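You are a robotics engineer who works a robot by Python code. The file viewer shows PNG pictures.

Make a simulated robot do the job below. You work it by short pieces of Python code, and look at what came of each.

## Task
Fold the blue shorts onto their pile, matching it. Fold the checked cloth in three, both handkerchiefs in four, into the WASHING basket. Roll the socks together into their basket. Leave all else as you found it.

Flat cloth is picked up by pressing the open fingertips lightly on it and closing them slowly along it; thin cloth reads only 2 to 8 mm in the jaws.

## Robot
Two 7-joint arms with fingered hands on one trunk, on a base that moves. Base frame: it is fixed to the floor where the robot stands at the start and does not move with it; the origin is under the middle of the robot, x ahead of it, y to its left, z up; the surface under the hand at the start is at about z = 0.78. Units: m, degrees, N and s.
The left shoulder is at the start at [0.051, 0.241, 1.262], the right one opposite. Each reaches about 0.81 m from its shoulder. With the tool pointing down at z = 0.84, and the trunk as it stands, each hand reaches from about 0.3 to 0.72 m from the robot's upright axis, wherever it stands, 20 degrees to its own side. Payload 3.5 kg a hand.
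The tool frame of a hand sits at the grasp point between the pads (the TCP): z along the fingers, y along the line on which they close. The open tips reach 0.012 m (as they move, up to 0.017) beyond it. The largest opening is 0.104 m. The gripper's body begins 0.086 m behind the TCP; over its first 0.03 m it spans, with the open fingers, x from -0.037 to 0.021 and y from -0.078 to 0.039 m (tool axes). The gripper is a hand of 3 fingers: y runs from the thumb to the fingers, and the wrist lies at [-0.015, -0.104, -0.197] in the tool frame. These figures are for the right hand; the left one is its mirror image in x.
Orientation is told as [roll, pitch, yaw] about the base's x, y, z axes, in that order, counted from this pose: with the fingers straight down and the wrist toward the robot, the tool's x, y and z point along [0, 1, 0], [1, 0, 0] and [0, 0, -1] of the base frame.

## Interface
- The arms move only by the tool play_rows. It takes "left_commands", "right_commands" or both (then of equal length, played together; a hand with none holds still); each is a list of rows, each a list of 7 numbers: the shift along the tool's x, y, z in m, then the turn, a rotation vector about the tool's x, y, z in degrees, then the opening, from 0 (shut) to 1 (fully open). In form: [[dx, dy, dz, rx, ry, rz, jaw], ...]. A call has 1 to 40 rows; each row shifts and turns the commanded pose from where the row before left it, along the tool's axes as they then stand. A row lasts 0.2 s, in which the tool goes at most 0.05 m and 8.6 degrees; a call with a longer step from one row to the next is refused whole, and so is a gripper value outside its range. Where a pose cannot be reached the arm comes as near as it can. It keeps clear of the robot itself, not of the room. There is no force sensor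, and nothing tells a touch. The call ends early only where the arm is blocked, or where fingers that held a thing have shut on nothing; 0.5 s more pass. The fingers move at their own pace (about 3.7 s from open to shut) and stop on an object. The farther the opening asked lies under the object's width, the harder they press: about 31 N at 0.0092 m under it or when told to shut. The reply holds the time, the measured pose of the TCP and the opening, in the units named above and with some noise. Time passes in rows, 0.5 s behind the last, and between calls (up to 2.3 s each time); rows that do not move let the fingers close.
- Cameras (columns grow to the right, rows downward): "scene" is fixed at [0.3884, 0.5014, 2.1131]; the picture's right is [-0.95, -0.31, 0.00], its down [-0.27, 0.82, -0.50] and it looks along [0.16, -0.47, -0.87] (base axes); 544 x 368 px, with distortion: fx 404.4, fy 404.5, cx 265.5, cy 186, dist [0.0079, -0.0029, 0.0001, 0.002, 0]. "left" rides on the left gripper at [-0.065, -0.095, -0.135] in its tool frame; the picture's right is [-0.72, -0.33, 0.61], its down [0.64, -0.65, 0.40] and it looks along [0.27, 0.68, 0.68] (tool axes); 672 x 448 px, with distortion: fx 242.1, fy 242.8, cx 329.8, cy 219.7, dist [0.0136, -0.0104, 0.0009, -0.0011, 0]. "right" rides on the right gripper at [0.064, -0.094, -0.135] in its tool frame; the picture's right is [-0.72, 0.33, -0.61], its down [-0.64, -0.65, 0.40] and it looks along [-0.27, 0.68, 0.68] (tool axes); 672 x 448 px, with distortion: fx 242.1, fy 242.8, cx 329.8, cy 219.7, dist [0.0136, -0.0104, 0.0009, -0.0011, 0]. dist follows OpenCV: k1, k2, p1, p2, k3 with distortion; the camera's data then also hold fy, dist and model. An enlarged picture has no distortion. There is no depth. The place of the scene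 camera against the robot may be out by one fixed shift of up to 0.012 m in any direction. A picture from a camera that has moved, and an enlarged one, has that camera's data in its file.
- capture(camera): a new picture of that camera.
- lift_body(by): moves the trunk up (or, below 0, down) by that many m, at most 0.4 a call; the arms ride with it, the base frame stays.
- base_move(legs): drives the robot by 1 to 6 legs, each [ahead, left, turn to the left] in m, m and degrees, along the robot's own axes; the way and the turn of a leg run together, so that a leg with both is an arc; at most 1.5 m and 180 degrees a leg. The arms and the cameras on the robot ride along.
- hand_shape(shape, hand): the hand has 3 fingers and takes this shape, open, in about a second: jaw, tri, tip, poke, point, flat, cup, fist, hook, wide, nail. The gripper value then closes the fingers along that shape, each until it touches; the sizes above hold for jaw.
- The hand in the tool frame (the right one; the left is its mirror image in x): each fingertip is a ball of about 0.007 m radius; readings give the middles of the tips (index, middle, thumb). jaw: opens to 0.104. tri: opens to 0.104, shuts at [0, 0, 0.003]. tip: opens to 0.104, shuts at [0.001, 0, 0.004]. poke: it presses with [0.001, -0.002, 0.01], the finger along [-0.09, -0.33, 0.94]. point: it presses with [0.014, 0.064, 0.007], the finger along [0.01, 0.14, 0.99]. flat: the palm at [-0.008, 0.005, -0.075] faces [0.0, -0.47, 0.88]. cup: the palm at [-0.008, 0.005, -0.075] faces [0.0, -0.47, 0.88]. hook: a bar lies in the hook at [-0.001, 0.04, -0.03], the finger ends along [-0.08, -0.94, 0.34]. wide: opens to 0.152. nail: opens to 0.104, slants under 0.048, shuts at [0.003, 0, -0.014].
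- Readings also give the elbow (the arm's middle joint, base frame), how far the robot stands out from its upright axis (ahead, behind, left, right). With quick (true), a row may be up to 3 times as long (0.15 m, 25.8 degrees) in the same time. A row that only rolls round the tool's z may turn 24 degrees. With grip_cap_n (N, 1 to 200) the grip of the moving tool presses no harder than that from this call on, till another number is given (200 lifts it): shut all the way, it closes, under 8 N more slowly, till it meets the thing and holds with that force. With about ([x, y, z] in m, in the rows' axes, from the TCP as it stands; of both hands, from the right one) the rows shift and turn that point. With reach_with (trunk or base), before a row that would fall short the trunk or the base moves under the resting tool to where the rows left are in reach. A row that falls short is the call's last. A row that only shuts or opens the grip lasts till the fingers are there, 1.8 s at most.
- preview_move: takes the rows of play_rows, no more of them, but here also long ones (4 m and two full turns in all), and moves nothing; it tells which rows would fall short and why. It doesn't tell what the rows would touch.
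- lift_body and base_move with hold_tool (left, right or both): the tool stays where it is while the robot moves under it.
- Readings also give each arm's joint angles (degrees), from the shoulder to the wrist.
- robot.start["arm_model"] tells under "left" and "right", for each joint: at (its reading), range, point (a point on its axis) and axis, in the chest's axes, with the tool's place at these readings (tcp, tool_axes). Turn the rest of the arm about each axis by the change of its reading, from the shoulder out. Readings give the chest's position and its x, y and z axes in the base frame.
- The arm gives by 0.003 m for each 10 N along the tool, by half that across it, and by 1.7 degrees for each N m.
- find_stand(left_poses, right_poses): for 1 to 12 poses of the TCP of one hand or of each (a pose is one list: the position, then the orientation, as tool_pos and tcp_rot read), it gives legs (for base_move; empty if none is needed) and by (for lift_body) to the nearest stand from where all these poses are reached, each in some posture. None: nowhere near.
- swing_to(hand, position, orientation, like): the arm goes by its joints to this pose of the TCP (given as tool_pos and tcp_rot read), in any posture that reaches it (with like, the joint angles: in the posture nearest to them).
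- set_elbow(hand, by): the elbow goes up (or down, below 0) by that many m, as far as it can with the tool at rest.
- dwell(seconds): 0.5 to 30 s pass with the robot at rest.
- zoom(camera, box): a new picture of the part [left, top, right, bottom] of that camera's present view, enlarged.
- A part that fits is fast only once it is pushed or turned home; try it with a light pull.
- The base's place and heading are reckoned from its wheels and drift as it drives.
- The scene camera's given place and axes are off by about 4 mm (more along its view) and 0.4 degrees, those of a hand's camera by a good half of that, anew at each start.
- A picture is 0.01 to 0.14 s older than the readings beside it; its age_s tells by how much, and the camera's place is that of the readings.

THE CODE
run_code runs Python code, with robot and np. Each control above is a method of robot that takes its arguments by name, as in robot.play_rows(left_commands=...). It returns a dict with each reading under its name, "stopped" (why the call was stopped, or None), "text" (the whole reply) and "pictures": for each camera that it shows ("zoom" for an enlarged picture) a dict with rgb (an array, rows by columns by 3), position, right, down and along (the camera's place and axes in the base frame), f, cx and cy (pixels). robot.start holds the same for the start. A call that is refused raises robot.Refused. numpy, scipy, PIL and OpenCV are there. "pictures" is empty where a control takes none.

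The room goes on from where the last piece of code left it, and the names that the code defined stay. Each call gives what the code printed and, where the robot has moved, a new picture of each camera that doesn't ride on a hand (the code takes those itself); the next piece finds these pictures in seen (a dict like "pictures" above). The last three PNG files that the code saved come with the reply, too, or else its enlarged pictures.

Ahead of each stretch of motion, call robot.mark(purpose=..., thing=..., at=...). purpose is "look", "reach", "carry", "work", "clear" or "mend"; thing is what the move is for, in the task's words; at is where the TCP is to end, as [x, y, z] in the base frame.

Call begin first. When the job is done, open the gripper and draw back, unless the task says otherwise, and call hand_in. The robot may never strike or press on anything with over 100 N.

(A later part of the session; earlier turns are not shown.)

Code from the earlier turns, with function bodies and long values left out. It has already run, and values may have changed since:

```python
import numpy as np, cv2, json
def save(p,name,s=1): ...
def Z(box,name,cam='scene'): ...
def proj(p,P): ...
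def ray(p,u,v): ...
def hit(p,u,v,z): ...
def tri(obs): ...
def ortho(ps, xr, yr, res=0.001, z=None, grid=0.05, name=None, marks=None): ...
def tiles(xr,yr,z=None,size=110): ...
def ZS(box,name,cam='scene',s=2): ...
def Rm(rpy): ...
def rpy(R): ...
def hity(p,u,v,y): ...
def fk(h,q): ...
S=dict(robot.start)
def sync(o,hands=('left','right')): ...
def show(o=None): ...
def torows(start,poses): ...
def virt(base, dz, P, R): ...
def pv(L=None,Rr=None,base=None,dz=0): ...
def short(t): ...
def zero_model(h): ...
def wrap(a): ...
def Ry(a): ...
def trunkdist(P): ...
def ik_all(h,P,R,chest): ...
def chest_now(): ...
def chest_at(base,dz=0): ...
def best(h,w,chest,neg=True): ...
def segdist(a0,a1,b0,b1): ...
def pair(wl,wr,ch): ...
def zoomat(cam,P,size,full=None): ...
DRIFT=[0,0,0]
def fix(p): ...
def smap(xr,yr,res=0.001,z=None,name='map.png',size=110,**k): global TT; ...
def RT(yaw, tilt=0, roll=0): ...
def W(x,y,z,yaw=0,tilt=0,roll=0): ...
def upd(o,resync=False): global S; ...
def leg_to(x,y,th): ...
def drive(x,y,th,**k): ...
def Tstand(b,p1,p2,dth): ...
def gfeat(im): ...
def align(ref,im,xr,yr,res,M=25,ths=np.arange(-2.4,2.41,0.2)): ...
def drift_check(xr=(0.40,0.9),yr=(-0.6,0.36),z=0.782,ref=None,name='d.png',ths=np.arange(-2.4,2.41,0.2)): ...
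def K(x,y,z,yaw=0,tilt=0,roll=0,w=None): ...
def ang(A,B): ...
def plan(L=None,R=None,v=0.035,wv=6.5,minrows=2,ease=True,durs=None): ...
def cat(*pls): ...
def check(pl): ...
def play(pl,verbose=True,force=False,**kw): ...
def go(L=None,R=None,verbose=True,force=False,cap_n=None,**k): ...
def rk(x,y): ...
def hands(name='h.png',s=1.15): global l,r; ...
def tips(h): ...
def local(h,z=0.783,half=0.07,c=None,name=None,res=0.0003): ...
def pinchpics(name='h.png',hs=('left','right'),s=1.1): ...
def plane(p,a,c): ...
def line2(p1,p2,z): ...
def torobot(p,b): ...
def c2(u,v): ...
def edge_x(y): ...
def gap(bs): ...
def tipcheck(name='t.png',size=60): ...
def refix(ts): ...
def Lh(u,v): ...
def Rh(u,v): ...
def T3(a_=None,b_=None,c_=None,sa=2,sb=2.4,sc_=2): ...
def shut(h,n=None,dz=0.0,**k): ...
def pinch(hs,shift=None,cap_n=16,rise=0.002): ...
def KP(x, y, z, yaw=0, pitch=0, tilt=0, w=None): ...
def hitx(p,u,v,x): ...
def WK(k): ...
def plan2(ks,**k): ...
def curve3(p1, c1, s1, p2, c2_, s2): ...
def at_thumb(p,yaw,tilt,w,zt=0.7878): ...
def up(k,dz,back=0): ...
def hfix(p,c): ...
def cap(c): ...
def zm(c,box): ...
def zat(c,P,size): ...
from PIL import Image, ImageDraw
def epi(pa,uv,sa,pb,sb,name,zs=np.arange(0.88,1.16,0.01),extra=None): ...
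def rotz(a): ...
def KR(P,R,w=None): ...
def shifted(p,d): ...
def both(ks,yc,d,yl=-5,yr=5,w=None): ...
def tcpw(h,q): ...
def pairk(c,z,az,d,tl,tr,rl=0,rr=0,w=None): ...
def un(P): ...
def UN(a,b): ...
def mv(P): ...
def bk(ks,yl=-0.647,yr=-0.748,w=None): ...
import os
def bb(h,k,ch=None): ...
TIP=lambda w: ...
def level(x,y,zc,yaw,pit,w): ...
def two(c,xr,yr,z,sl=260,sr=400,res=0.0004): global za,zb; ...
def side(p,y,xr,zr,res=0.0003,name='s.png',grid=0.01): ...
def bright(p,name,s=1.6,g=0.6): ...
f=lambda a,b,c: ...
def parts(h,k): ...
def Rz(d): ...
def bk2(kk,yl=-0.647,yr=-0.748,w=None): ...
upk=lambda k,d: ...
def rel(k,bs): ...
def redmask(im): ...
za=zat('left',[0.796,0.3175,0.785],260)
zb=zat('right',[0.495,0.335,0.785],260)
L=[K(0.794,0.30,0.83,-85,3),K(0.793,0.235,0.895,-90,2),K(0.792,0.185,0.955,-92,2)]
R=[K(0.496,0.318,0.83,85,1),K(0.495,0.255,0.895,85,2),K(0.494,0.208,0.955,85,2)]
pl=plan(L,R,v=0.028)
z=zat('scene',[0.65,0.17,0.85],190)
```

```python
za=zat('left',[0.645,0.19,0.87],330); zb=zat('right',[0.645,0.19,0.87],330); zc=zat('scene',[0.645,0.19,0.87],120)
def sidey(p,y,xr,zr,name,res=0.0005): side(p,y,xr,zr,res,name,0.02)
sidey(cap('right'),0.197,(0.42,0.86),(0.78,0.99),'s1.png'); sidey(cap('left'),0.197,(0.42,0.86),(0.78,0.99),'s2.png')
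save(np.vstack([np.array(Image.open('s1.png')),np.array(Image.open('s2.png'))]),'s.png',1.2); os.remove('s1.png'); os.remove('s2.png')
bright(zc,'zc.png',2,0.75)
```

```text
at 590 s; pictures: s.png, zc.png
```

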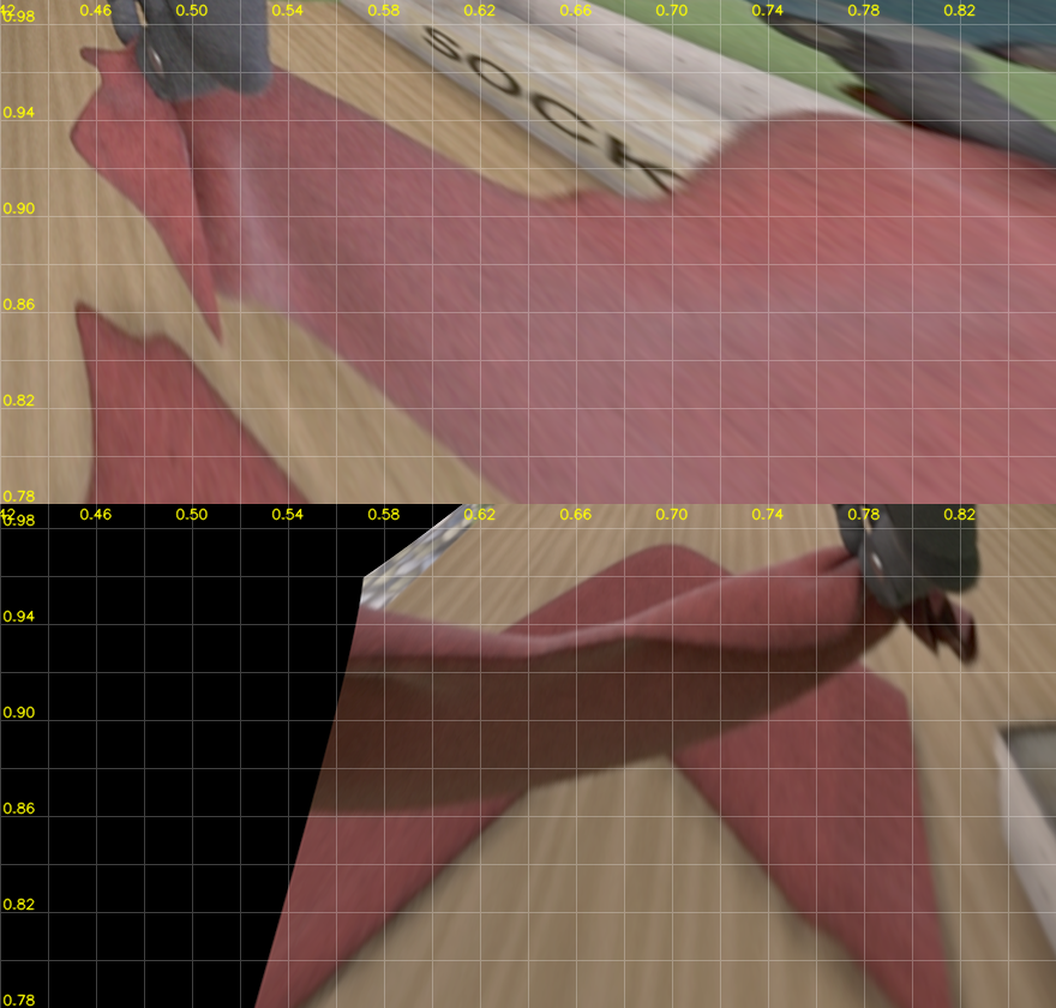

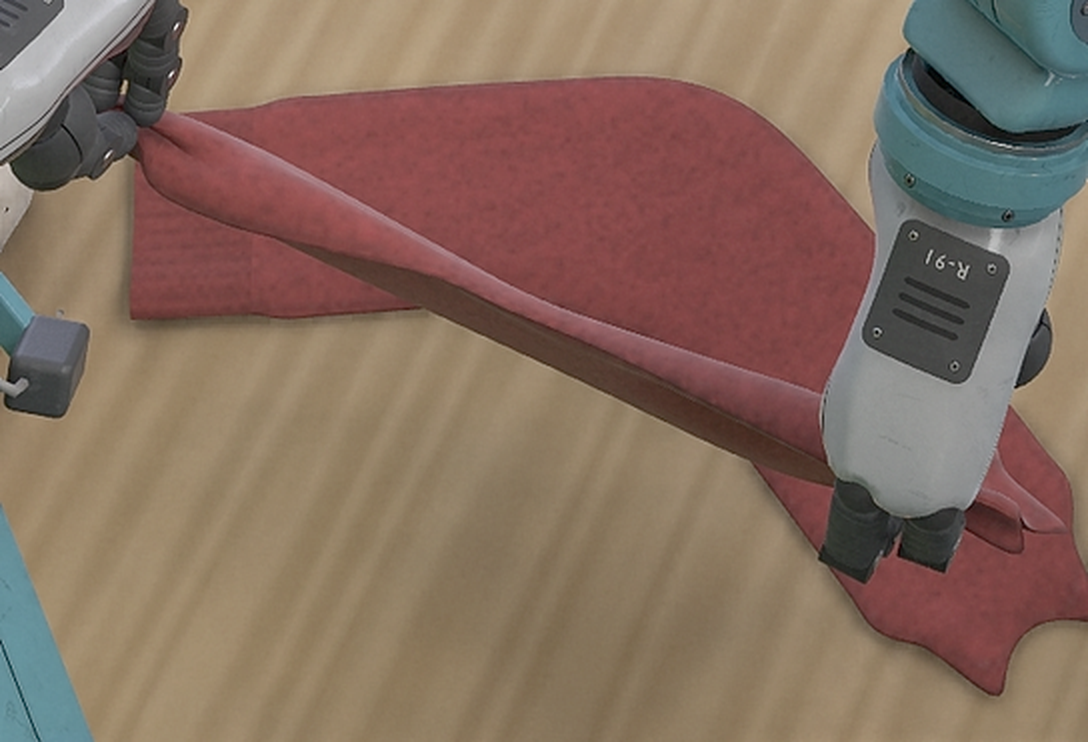

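```python
robot.mark(purpose="carry",thing="socks: the left sock onto the right one",at=[0.792,0.172,0.808])
L=[K(0.792,0.085,0.95,-92,2),K(0.792,0.052,0.922,-92,2),K(0.792,0.105,0.865,-90,-2),K(0.792,0.170,0.808,-87,-6)]
R=[K(0.495,0.112,0.95,85,2),K(0.495,0.080,0.922,85,2),K(0.495,0.134,0.865,85,6),K(0.495,0.200,0.808,85,10)]
pl=plan(L,R,v=[0.03,0.014,0.018,0.016]); print(check(pl))
o=play(pl); print(S['left_fingertips'],S['right_fingertips'])
hands()
m=smap((0.40,0.90),(-0.0,0.30),0.0006,0.785,'m.png',size=90,grid=0.05)
```

```text
(18, 'left hand would fall short: row 5, 6, 7 (row 5: the arm is stretched; short by 0.017 m and 0.0 degrees; another posture of the arm reaches the last pose; with reach_with the robot looks for a place from which the rows are in reach)')
Traceback (most recent call last):
  File "code283", line 5, in <module>
    o=play(pl); print(S['left_fingertips'],S['right_fingertips'])
  File "code16", line 43, in play
    if 'every row is in reach' not in t and not force: raise RuntimeError('preview: '+t)
                                                       ^^^^^^^^^^^^^^^^^^^^^^^^^^^^^^^^^
RuntimeError: preview: left hand would fall short: row 5, 6, 7 (row 5: the arm is stretched; short by 0.017 m and 0.0 degrees; another posture of the arm reaches the last pose; with reach_with the robot looks for a place from which the rows are in reach)
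at 590 s; pictures: scene
```

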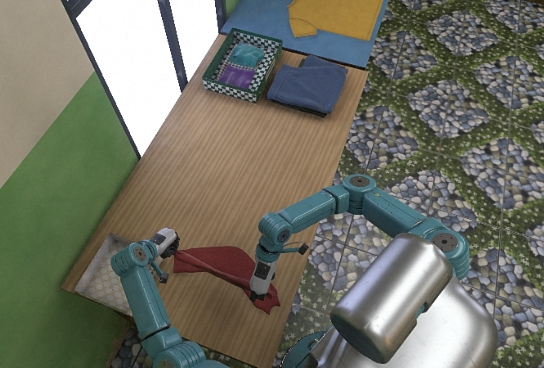

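```python
L=[KP(0.792,0.085,0.95,-88,6,15),KP(0.792,0.052,0.922,-86,8,20),KP(0.792,0.105,0.865,-86,6,20),KP(0.792,0.170,0.808,-85,3,18)]
R=[K(0.495,0.112,0.95,85,0),K(0.495,0.080,0.922,85,-3),K(0.495,0.134,0.865,85,-6),K(0.495,0.200,0.808,85,-10)]
pl=plan(L,R,v=[0.03,0.014,0.018,0.016]); print(check(pl))
o=play(pl); print(S['left_fingertips'],S['right_fingertips'])
hands()
m=smap((0.40,0.90),(-0.0,0.30),0.0006,0.785,'m.png',size=90,grid=0.05)
```

```text
(18, 'every row is in reach')
t 594.2 base [0.1505, 0.3044, -26.2] chest [0.1869, 0.2839, 1.2233]
left [0.7913, 0.1701, 0.8078] [3.4, -18.3, -86.1] w 0.0055 err [-0.7  0.1 -0.2] q [52.0, 18.2, -32.8, 42.0, 88.8, -51.9, -77.9] el [0.548, 0.463, 1.034]
right [0.4941, 0.2001, 0.8081] [0.0, 9.8, 85.0] w 0.0038 err [-0.9  0.1  0.1] q [60.2, 9.8, -83.5, 88.1, 70.7, -66.3, -38.2] el [0.308, -0.07, 1.045]
[[-0.0054, 0.0076, 0.003], [0.0104, 0.0071, 0.0023], [0.0007, -0.0054, 0.0011]] [[0.0073, 0.0082, 0.0042], [-0.0109, 0.007, 0.0025], [0.0014, -0.0042, 0.0006]]
at 594 s; pictures: scene, h.png, m.png
```

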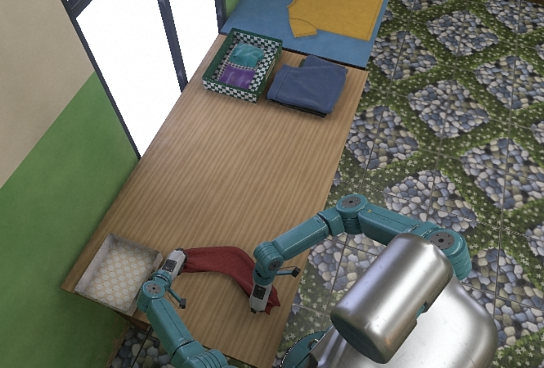

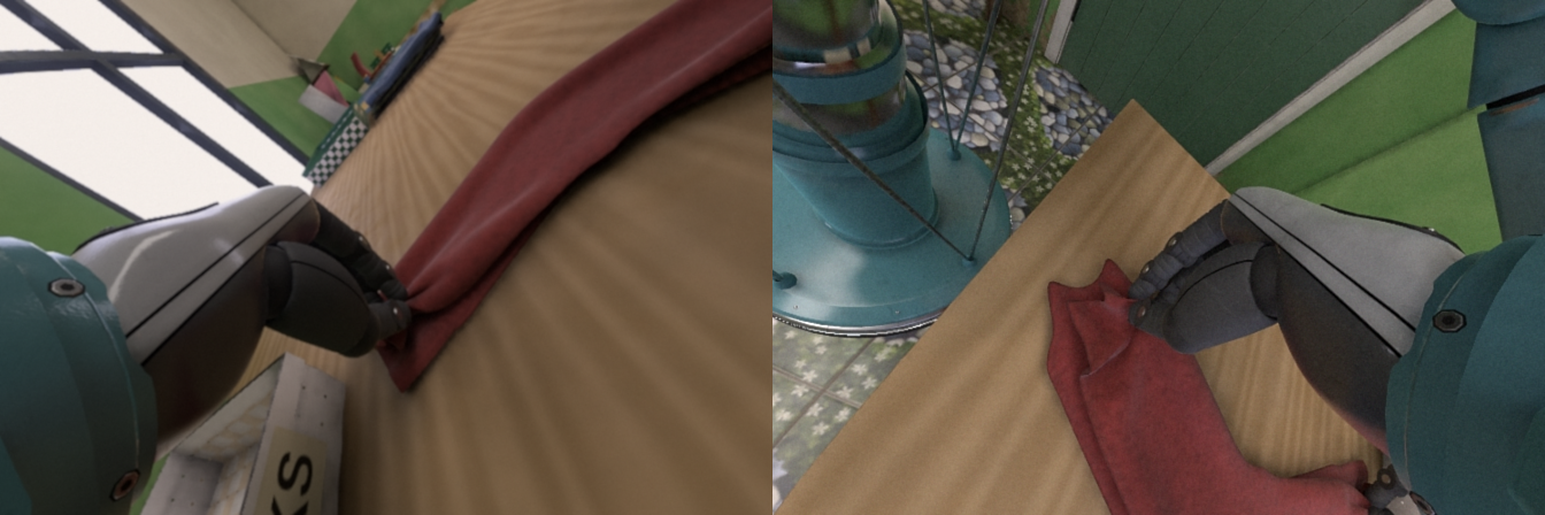

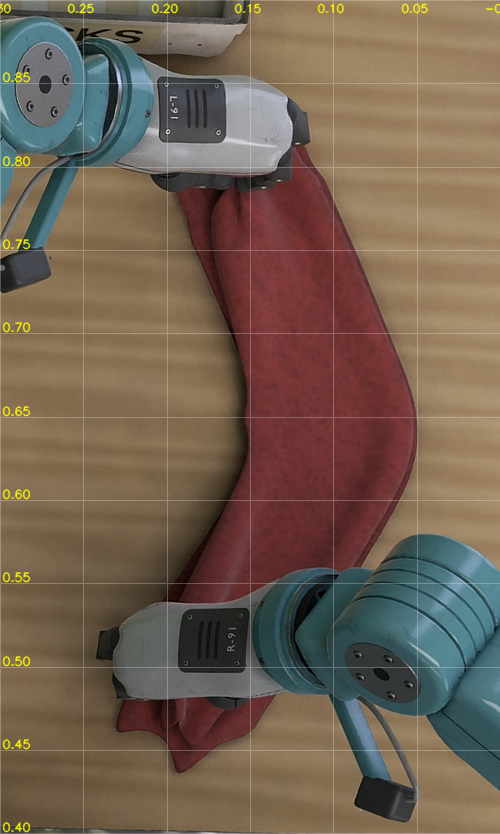

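```python
robot.mark(purpose="clear",thing="socks",at=[0.78,0.20,0.87])
L=[KP(0.792,0.186,0.806,-85,2,12,0.04),KP(0.79,0.20,0.83,-83,2,10,0.04),KP(0.775,0.23,0.875,-75,2,8,0.04)]
R=[K(0.494,0.215,0.806,85,-6,w=0.04),K(0.494,0.215,0.835,82,-3,w=0.04),K(0.50,0.17,0.885,75,3,w=0.04)]
pl=plan(L,R,v=[0.012,0.016,0.03]); print(check(pl))
o=play(pl)
za=zat('left',[0.78,0.16,0.785],260); zb=zat('right',[0.49,0.18,0.785],260)
save(np.hstack([za['rgb'],zb['rgb']]),'h.png',1.15)
m=smap((0.40,0.90),(-0.0,0.30),0.0006,0.785,'m.png',size=90,grid=0.05)
```

```text
(13, 'every row is in reach')
t 597.3 base [0.1505, 0.3044, -26.2] chest [0.187, 0.284, 1.2232]
left [0.7741, 0.2294, 0.8751] [2.3, -8.6, -75.3] w 0.0389 err [-0.9 -0.6  0.1] q [48.7, 37.0, -41.5, 78.7, 71.6, -53.5, -31.9] el [0.551, 0.559, 1.048]
right [0.4998, 0.17, 0.8851] [-0.3, -3.0, 75.0] w 0.0394 err [-0.2  0.   0.1] q [60.5, 22.6, -73.5, 101.7, 78.2, -62.3, -33.0] el [0.273, -0.127, 1.058]
at 597 s; pictures: scene, h.png, m.png
```

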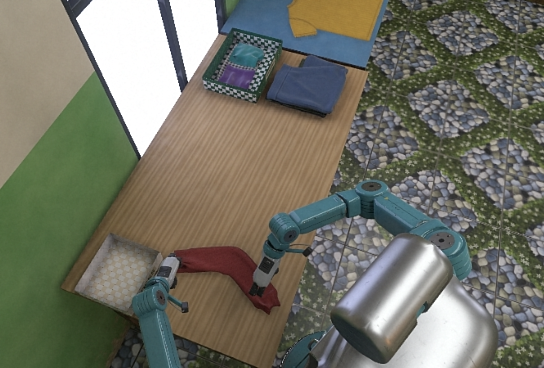

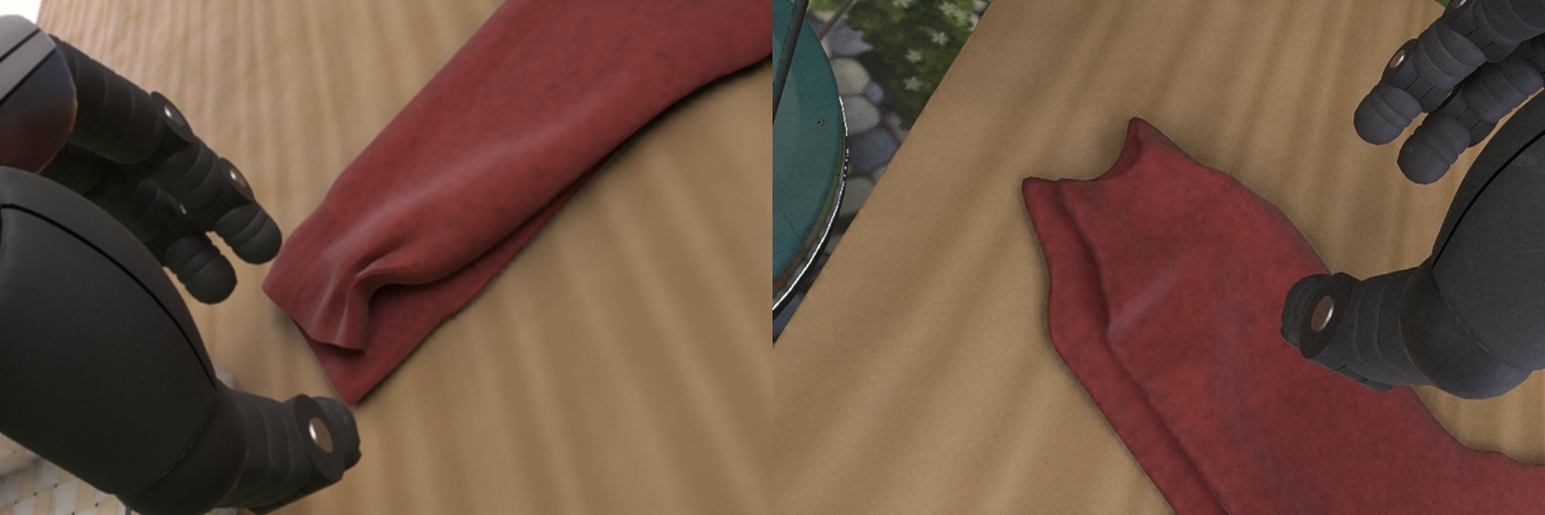

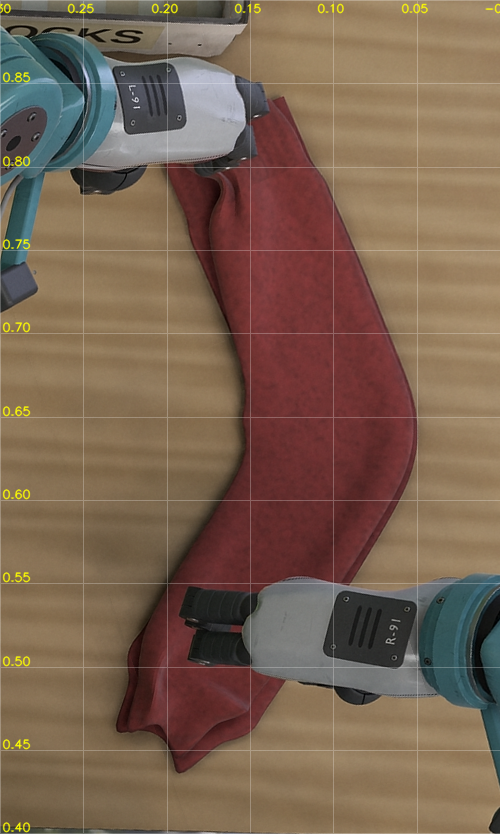

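```python
ortho([zat('right',[0.49,0.18,0.785],330)],(0.42,0.60),(0.08,0.26),0.00025,0.785,name='m.png',grid=0.01)
kp=at_thumb((0.449,0.214),-31,4,0.03,0.7885)
L=[K(0.66,0.25,0.90,-60,6,w=0.035),K(0.50,0.21,0.86,-35,4,w=0.03),upk(kp,0.02),kp]
R=[K(0.505,0.09,0.88,73,12),K(0.51,0.02,0.865,70,24),K(0.515,0.0,0.855,70,28),K(0.515,-0.003,0.853,70,29)]
pl=plan(L,R,v=[0.045,0.045,0.025,0.009]); print(check(pl),bb('left',kp),bb('right',R[-1]),kp[0])
```

```text
(13, 'every row is in reach') (20.4, [29, 27, -80, 123, -13, -90, 77]) (45.2, [46, 34, -49, 72, 117, -70, -89]) [0.4681 0.2025 0.7926]
at 597 s; pictures: scene, m.png
```

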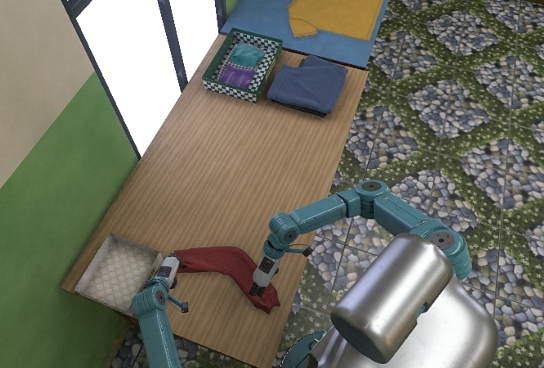

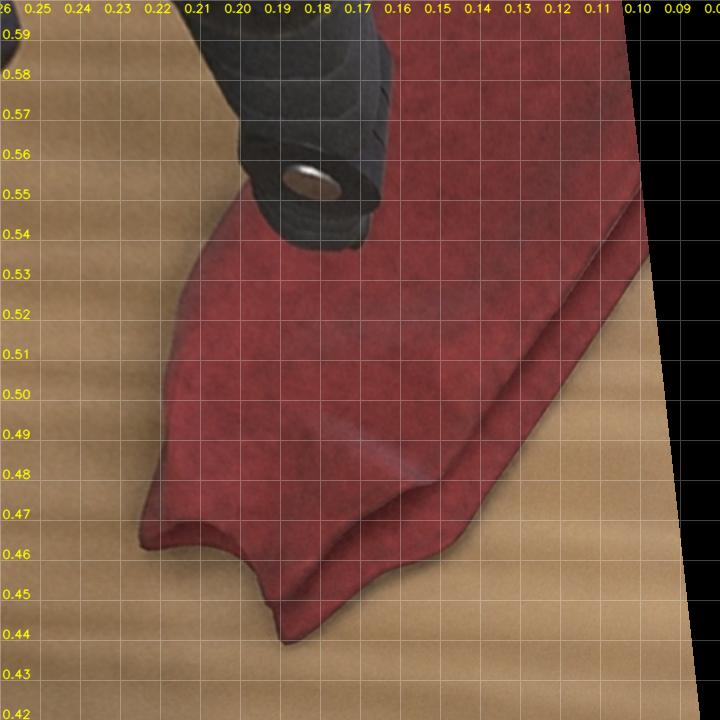

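```python
robot.mark(purpose="reach",thing="socks: both toes",at=[0.474,0.195,0.793])
kp=at_thumb((0.453,0.208),-31,6,0.034,0.7875)
L=[K(0.66,0.25,0.90,-60,6,w=0.035),K(0.505,0.205,0.86,-35,6,w=0.034),upk(kp,0.02),kp]
pl=plan(L,R,v=[0.045,0.045,0.025,0.008]); print(check(pl))
o=play(pl); print(tips('left'))
def look(P,sl=240,sr=200,g=0.7,scn=True):
    global za,zb,zc
    za=zat('left',P,sl); zb=zat('right',P,sr)
    ims=[(255*(p['rgb']/255.)**g).astype(np.uint8) for p in (za,zb) if p is not None]
    save(np.hstack(ims),'h.png',1.15)
    if scn: zc=zat('scene',P,80); bright(zc,'zc.png',1.6,0.8)
look([0.48,0.19,0.79])
```

```text
(13, 'every row is in reach')
t 600.2 base [0.1505, 0.3044, -26.2] chest [0.1866, 0.2841, 1.223]
left [0.4727, 0.1949, 0.7948] [-0.3, -6.1, -31.1] w 0.0342 err [-1.  -0.7  2.3] q [11.1, 20.6, -61.4, 122.2, -22.8, -83.1, 58.6] el [0.38, 0.549, 0.932]
right [0.5145, -0.0027, 0.8536] [-0.3, -28.8, 70.2] w 0.0394 err [-0.5  0.3  0.6] q [46.0, 34.7, -50.4, 72.1, 117.9, -69.3, -89.5] el [0.192, -0.158, 1.031]
[[0.4916 0.1764 0.7937]
 [0.4996 0.1924 0.7933]
 [0.4516 0.2084 0.7892]]
at 600 s; pictures: scene, h.png, zc.png
```

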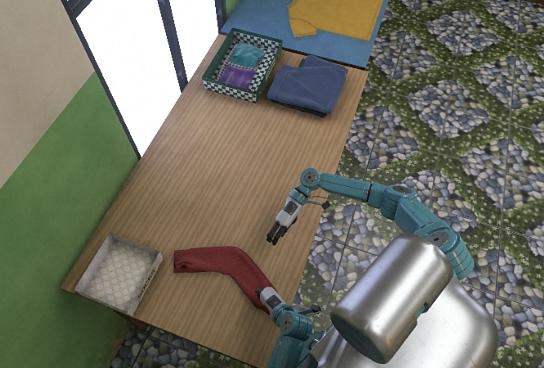

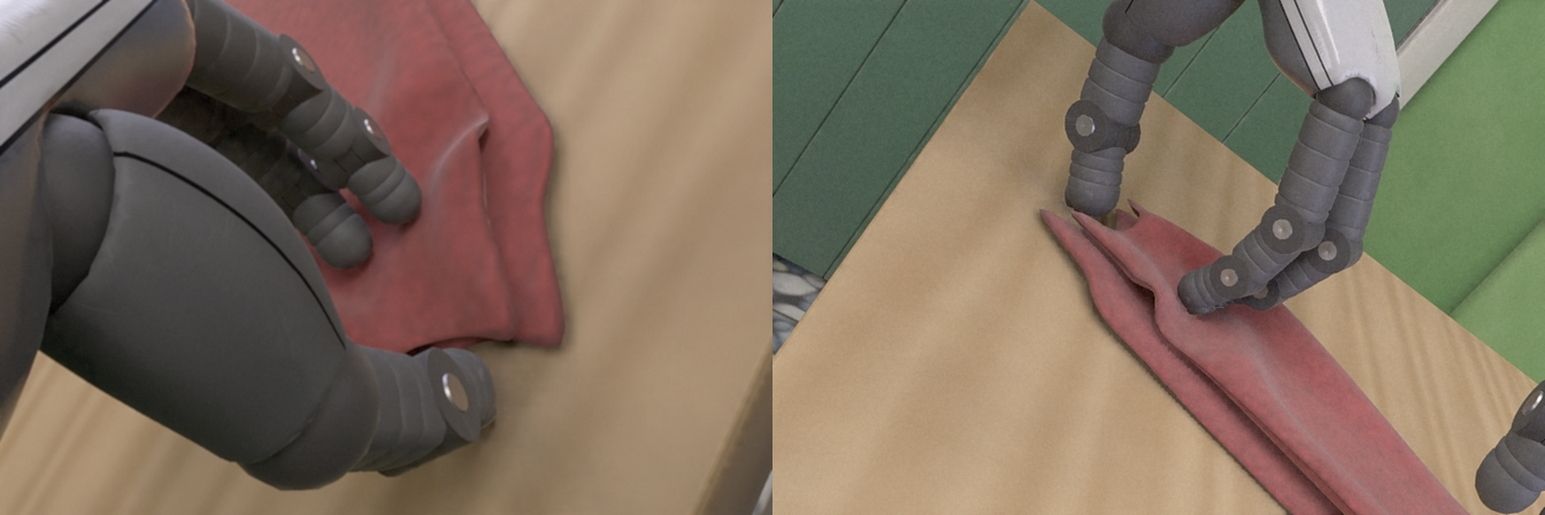

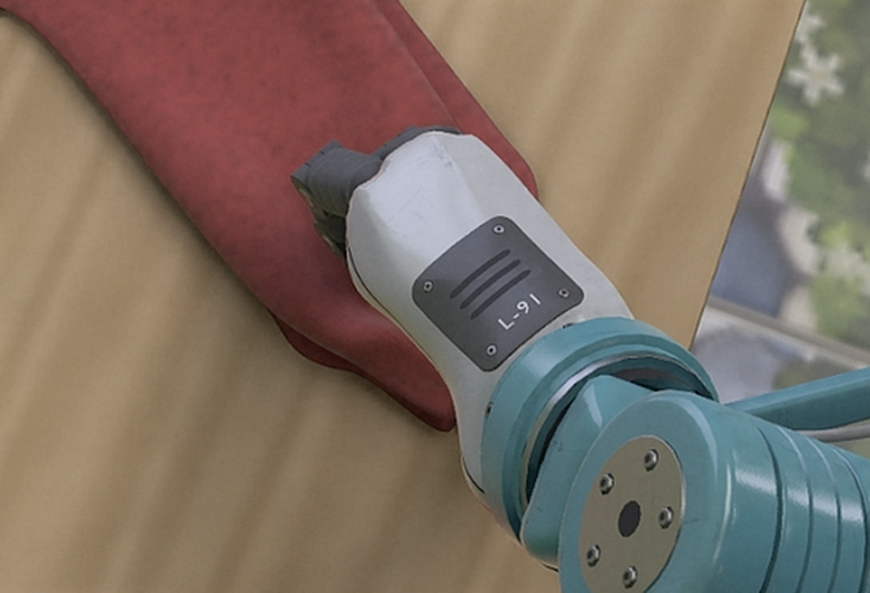

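```python
robot.mark(purpose="work",thing="socks: pinch both toes",at=[0.477,0.193,0.795])
o=pinch(['left'],{'left':0.004},16,0.0015)
look([0.48,0.19,0.79],scn=False); os.rename('h.png','h0.png')
robot.mark(purpose="work",thing="socks: first turn of the roll",at=[0.495,0.182,0.825])
o=play(plan([K(0.483,0.189,0.812,-31,0),K(0.497,0.181,0.826,-31,-10)],None,v=0.012)); print(S['left_fingertips'])
look([0.50,0.18,0.80])
```

```text
t 603.0 base [0.1505, 0.3044, -26.2] chest [0.187, 0.2839, 1.2229]
left [0.4765, 0.1938, 0.7935] [-0.1, -6.2, -31.1] w 0.0075 err [-0.6  0.3 -0.5] q [11.4, 20.5, -61.2, 121.7, -22.6, -82.7, 58.5] el [0.382, 0.548, 0.932]
right [0.5148, -0.0029, 0.8536] [-0.3, -28.8, 70.3] w 0.0394 err [-0.2  0.1  0.6] q [46.0, 34.8, -50.4, 72.1, 117.9, -69.3, -89.4] el [0.192, -0.158, 1.031]
left [[-0.007, 0.0093, 0.0031], [0.0106, 0.0084, 0.0025], [-0.0009, -0.0054, 0.0005]]
t 604.3 base [0.1505, 0.3043, -26.2] chest [0.1873, 0.2836, 1.2224]
left [0.4969, 0.1808, 0.8249] [-0.1, 9.7, -31.3] w 0.0061 err [-0.1 -0.2 -1.1] q [21.7, 13.0, -51.3, 118.7, 0.0, -99.3, 48.0] el [0.417, 0.49, 0.936]
right [0.515, -0.0032, 0.8534] [-0.3, -28.8, 70.2] w 0.0394 err [ 0.  -0.2  0.4] q [46.0, 34.8, -50.4, 72.3, 117.9, -69.2, -89.3] el [0.192, -0.158, 1.031]
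[[-0.0043, 0.0082, 0.0025], [0.0112, 0.0057, 0.0013], [-0.0009, -0.0054, 0.0005]]
at 604 s; pictures: scene, h0.png, h.png, zc.png
```

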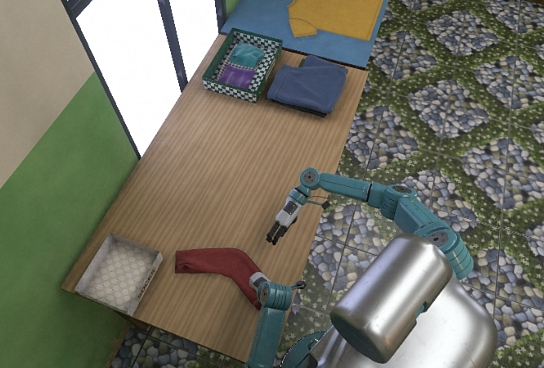

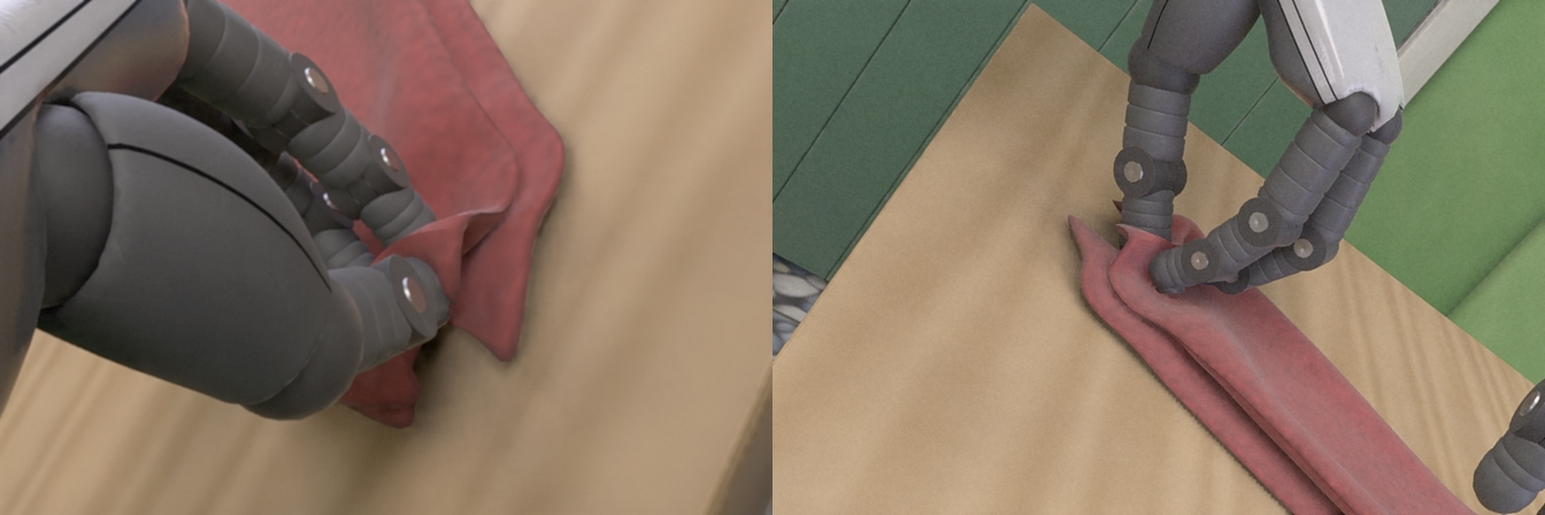

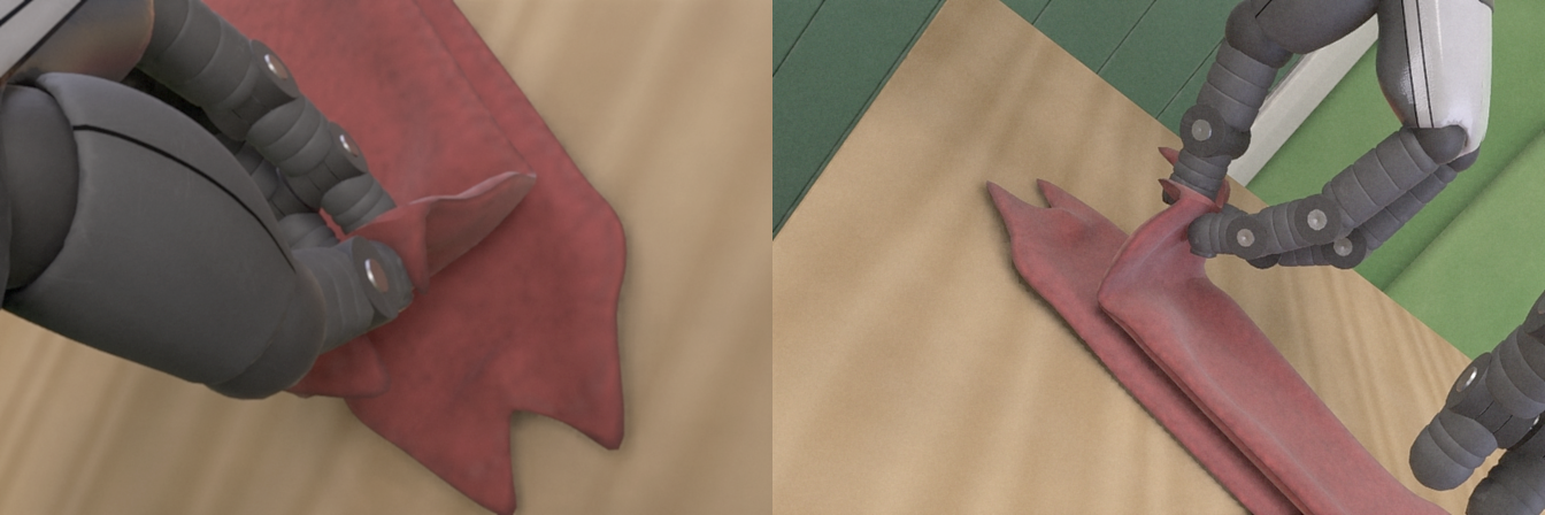

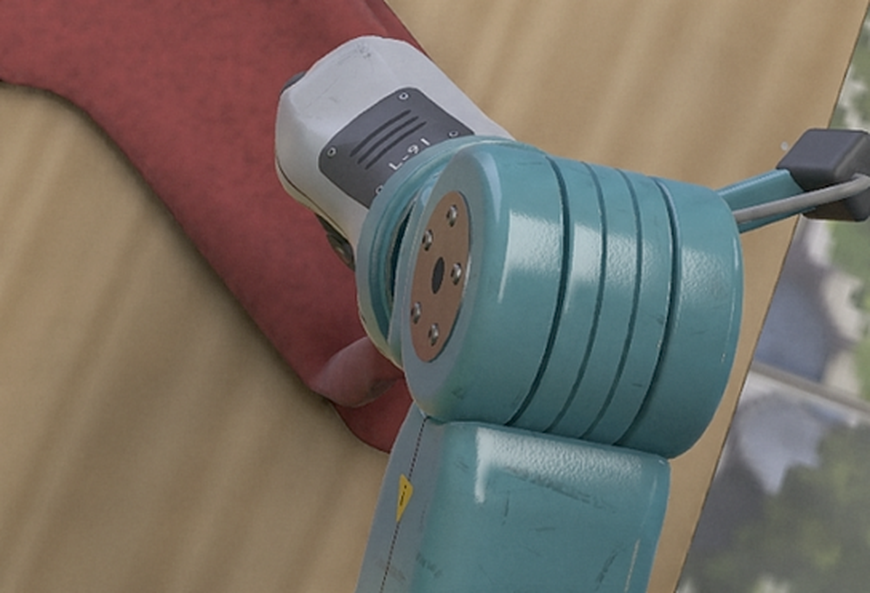

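```python
robot.mark(purpose="work",thing="socks: first turn of the roll",at=[0.53,0.161,0.806])
L=[K(0.514,0.171,0.819,-31,-18),K(0.528,0.162,0.806,-31,-24)]
pl=plan(L,None,v=0.011); print(check(pl),bb('left',L[-1]))
o=play(pl)
look([0.51,0.17,0.80],scn=False); os.rename('h.png','h0.png')
robot.mark(purpose="clear",thing="socks",at=[0.545,0.152,0.83])
L=[K(0.540,0.155,0.808,-31,-22,w=0.028),K(0.548,0.150,0.835,-31,-12,w=0.034)]
pl=plan(L,None,v=0.013); print(check(pl))
o=play(pl)
look([0.50,0.18,0.80])
```

```text
(6, 'every row is in reach') (42.8, [77, 20, -103, 99, 54, -72, 84])
t 606.1 base [0.1505, 0.3044, -26.2] chest [0.1873, 0.2838, 1.2222]
left [0.5276, 0.1622, 0.8056] [-0.1, 24.1, -30.9] w 0.0061 err [-0.4  0.2 -0.4] q [35.6, 10.9, -51.5, 99.3, 20.4, -99.7, 49.0] el [0.472, 0.451, 0.966]
right [0.5149, -0.0028, 0.8534] [-0.3, -28.8, 70.2] w 0.0394 err [-0.1  0.2  0.4] q [46.0, 34.8, -50.4, 72.3, 117.9, -69.2, -89.3] el [0.192, -0.158, 1.03]
(9, 'every row is in reach')
t 608.4 base [0.1505, 0.3044, -26.2] chest [0.1871, 0.2839, 1.2228]
left [0.547, 0.1502, 0.834] [-0.2, 11.9, -31.2] w 0.0328 err [-1.   0.2 -1. ] q [37.9, 14.8, -56.2, 106.9, 14.8, -96.0, 54.1] el [0.486, 0.465, 0.9739]
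right [0.5149, -0.0031, 0.8527] [-0.3, -28.8, 70.2] w 0.0394 err [-0.1 -0.1 -0.3] q [46.0, 34.7, -50.4, 72.0, 117.9, -69.3, -89.6] el [0.192, -0.158, 1.031]
at 608 s; pictures: scene, h0.png, h.png, zc.png
```

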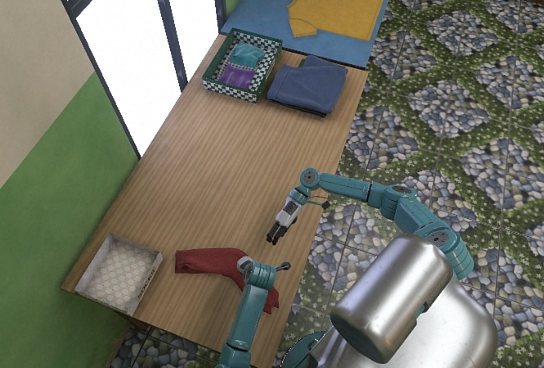

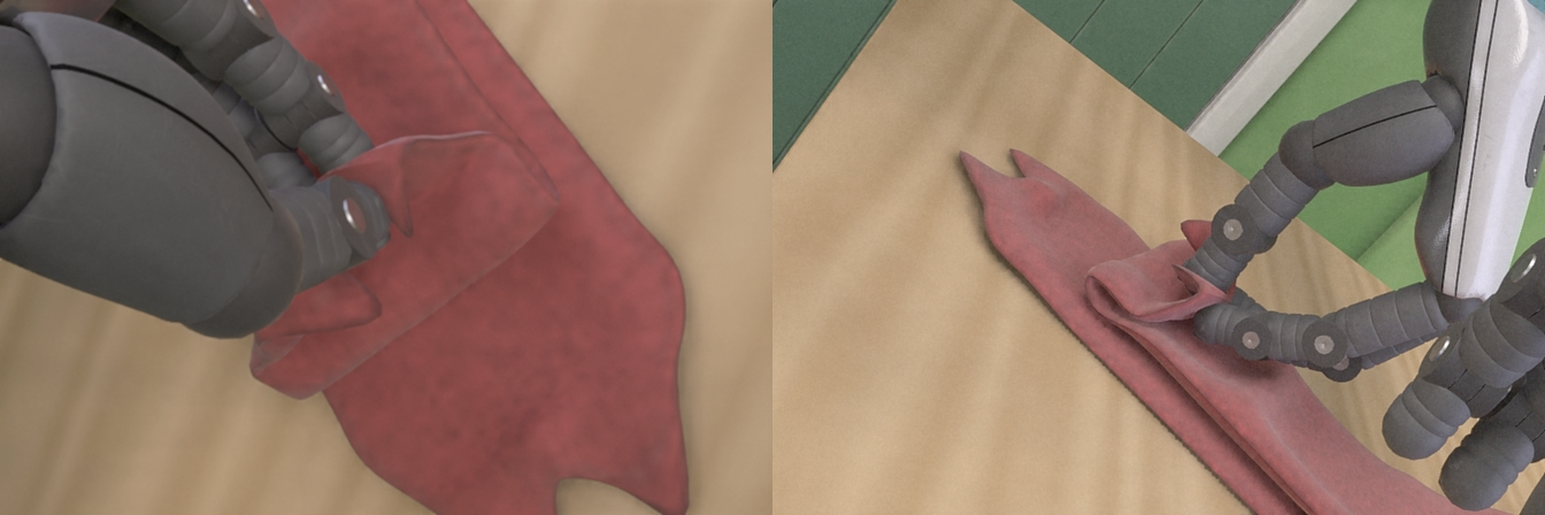

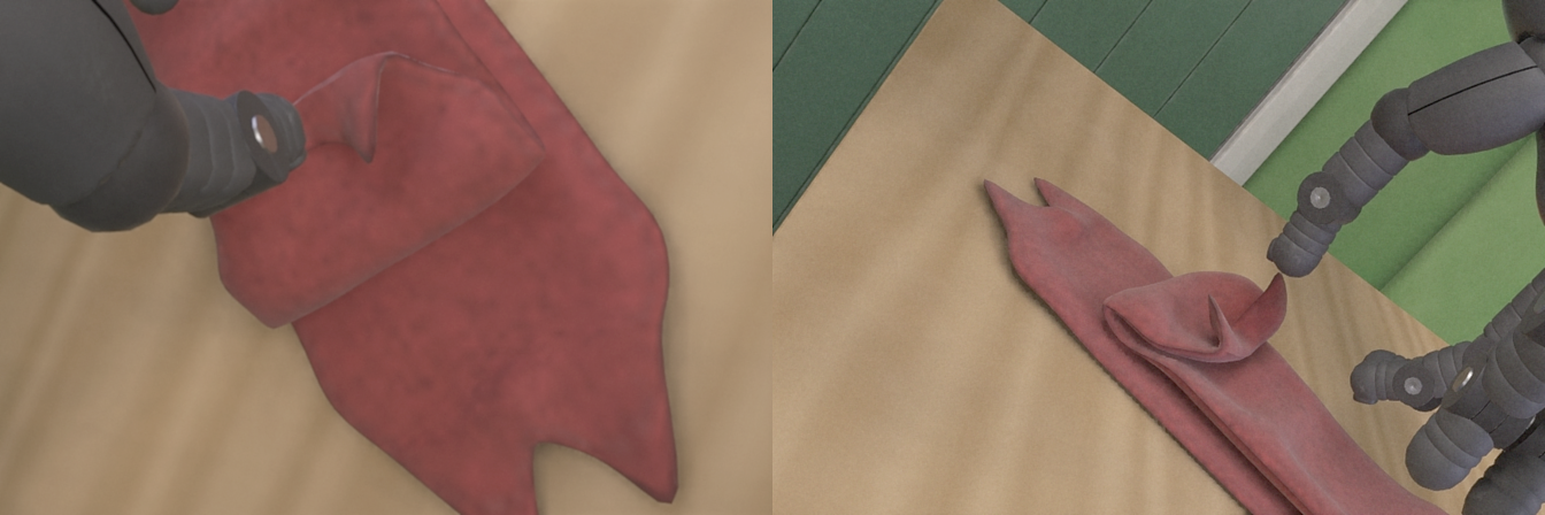

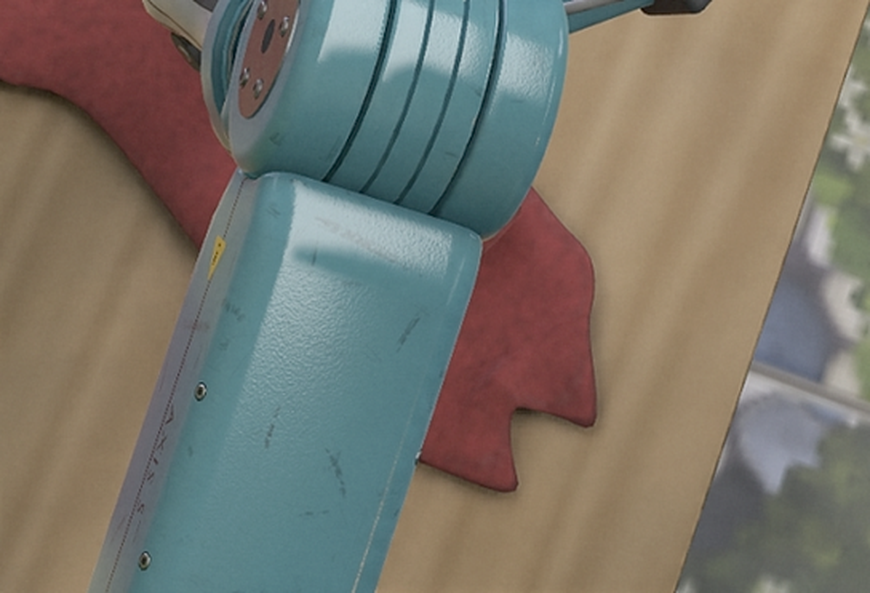

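```python
two([0.49,0.18,0.785],(0.42,0.58),(0.10,0.26),0.785,330,260,0.0003)
```

```text
at 608 s; pictures: ab.png
```

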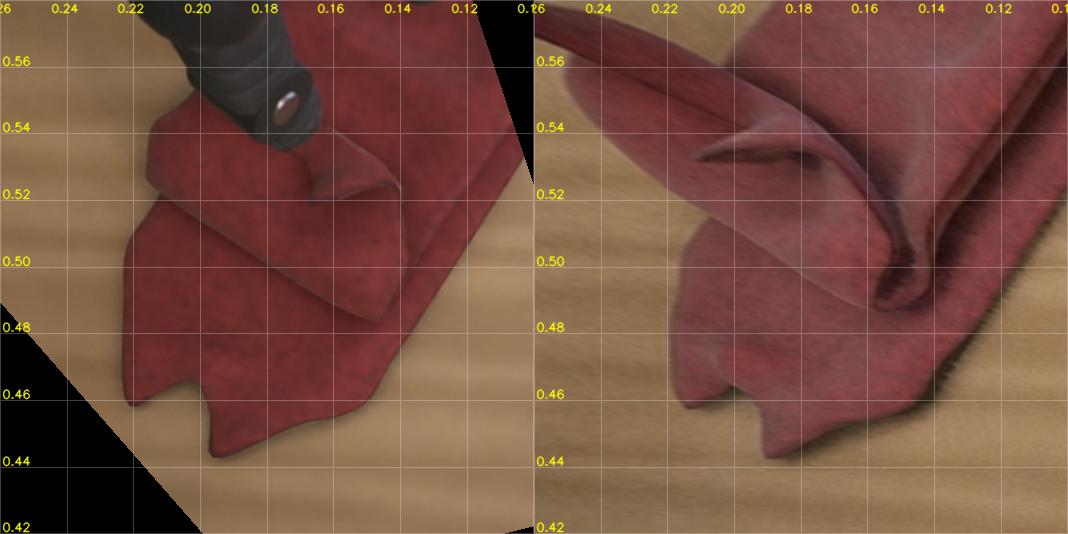

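```python
robot.mark(purpose="reach",thing="socks: the lower toe",at=[0.475,0.197,0.792])
kp=at_thumb((0.4575,0.208),-31,4,0.028,0.7875)
L=[K(0.51,0.175,0.843,-31,-3,w=0.028),upk(kp,0.03),kp]
pl=plan(L,None,v=[0.025,0.022,0.009]); print(check(pl))
o=play(pl); print(tips('left'))
robot.mark(purpose="work",thing="socks: pinch the lower toe",at=[0.468,0.201,0.794])
o=pinch(['left'],{'left':-0.008},16,0.0015)
look([0.48,0.19,0.79],scn=False)
```

```text
(9, 'every row is in reach')
t 610.5 base [0.1505, 0.3044, -26.2] chest [0.1867, 0.2841, 1.2226]
left [0.4746, 0.1966, 0.7935] [-0.2, -4.2, -31.1] w 0.0287 err [-1.1 -0.4  2. ] q [22.7, 24.9, -71.7, 122.2, -15.3, -87.9, 68.8] el [0.435, 0.544, 0.949]
right [0.5146, -0.003, 0.853] [-0.3, -28.8, 70.3] w 0.0394 err [-0.4  0.  -0. ] q [46.0, 34.7, -50.4, 72.0, 117.9, -69.3, -89.5] el [0.192, -0.158, 1.031]
[[0.4894 0.1806 0.7906]
 [0.4985 0.1951 0.7911]
 [0.4563 0.2073 0.7891]]
t 613.1 base [0.1505, 0.3044, -26.2] chest [0.1871, 0.2839, 1.2224]
left [0.4682, 0.2015, 0.7924] [-0.1, -4.2, -31.1] w 0.0064 err [-0.7  0.3 -0.6] q [21.6, 25.3, -72.2, 123.1, -16.5, -88.4, 69.0] el [0.431, 0.548, 0.948]
right [0.5149, -0.0031, 0.8528] [-0.3, -28.8, 70.2] w 0.0394 err [-0.1 -0.1 -0.2] q [46.0, 34.7, -50.4, 72.1, 117.9, -69.3, -89.5] el [0.192, -0.158, 1.031]
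left [[-0.0057, 0.0093, 0.0026], [0.0117, 0.0072, 0.0022], [-0.0003, -0.0041, 0.001]]
at 613 s; pictures: scene, h.png
```

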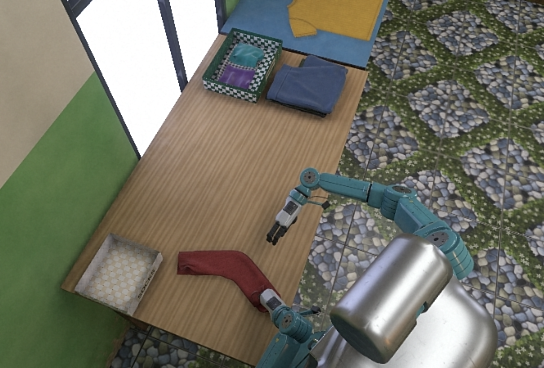

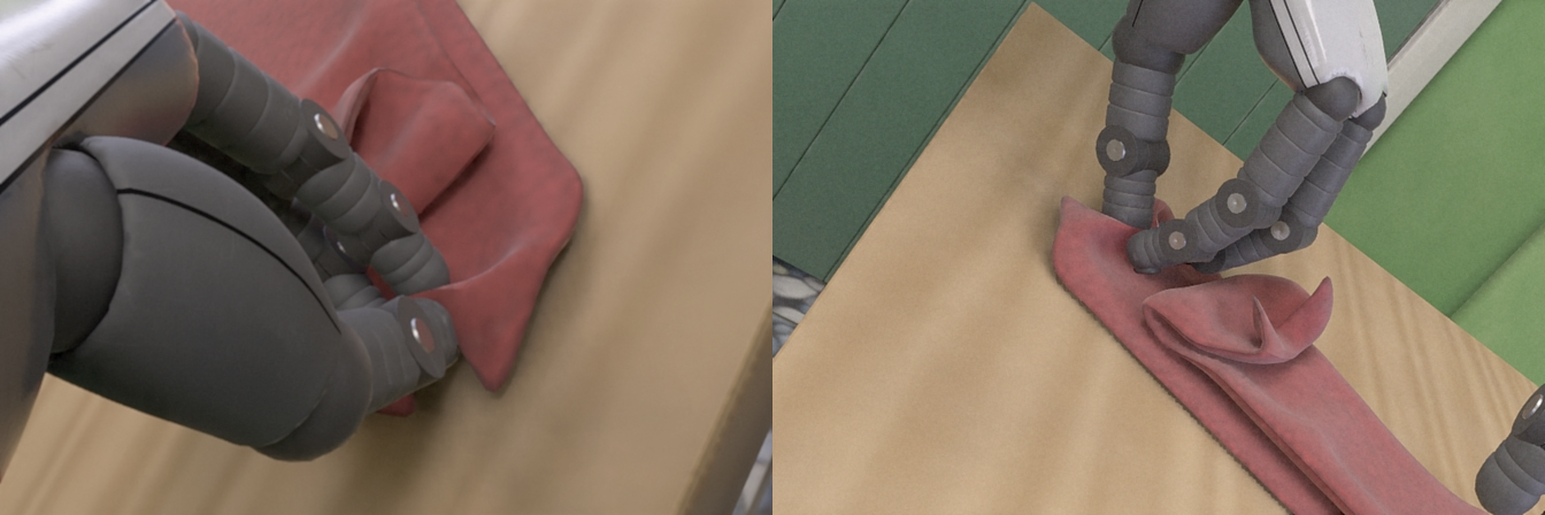

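```python
show()
import inspect
look(np.array([0.50,0.18,0.79]))
```

```text
t 613.1 base [0.1505, 0.3044, -26.2] chest [0.1871, 0.2839, 1.2224]
left [0.4682, 0.2015, 0.7924] [-0.1, -4.2, -31.1] w 0.0064 err [-0.7  0.3 -0.6] q [21.6, 25.3, -72.2, 123.1, -16.5, -88.4, 69.0] el [0.431, 0.548, 0.948]
right [0.5149, -0.0031, 0.8528] [-0.3, -28.8, 70.2] w 0.0394 err [-0.1 -0.1 -0.2] q [46.0, 34.7, -50.4, 72.1, 117.9, -69.3, -89.5] el [0.192, -0.158, 1.031]
at 613 s; pictures: h.png, zc.png
```

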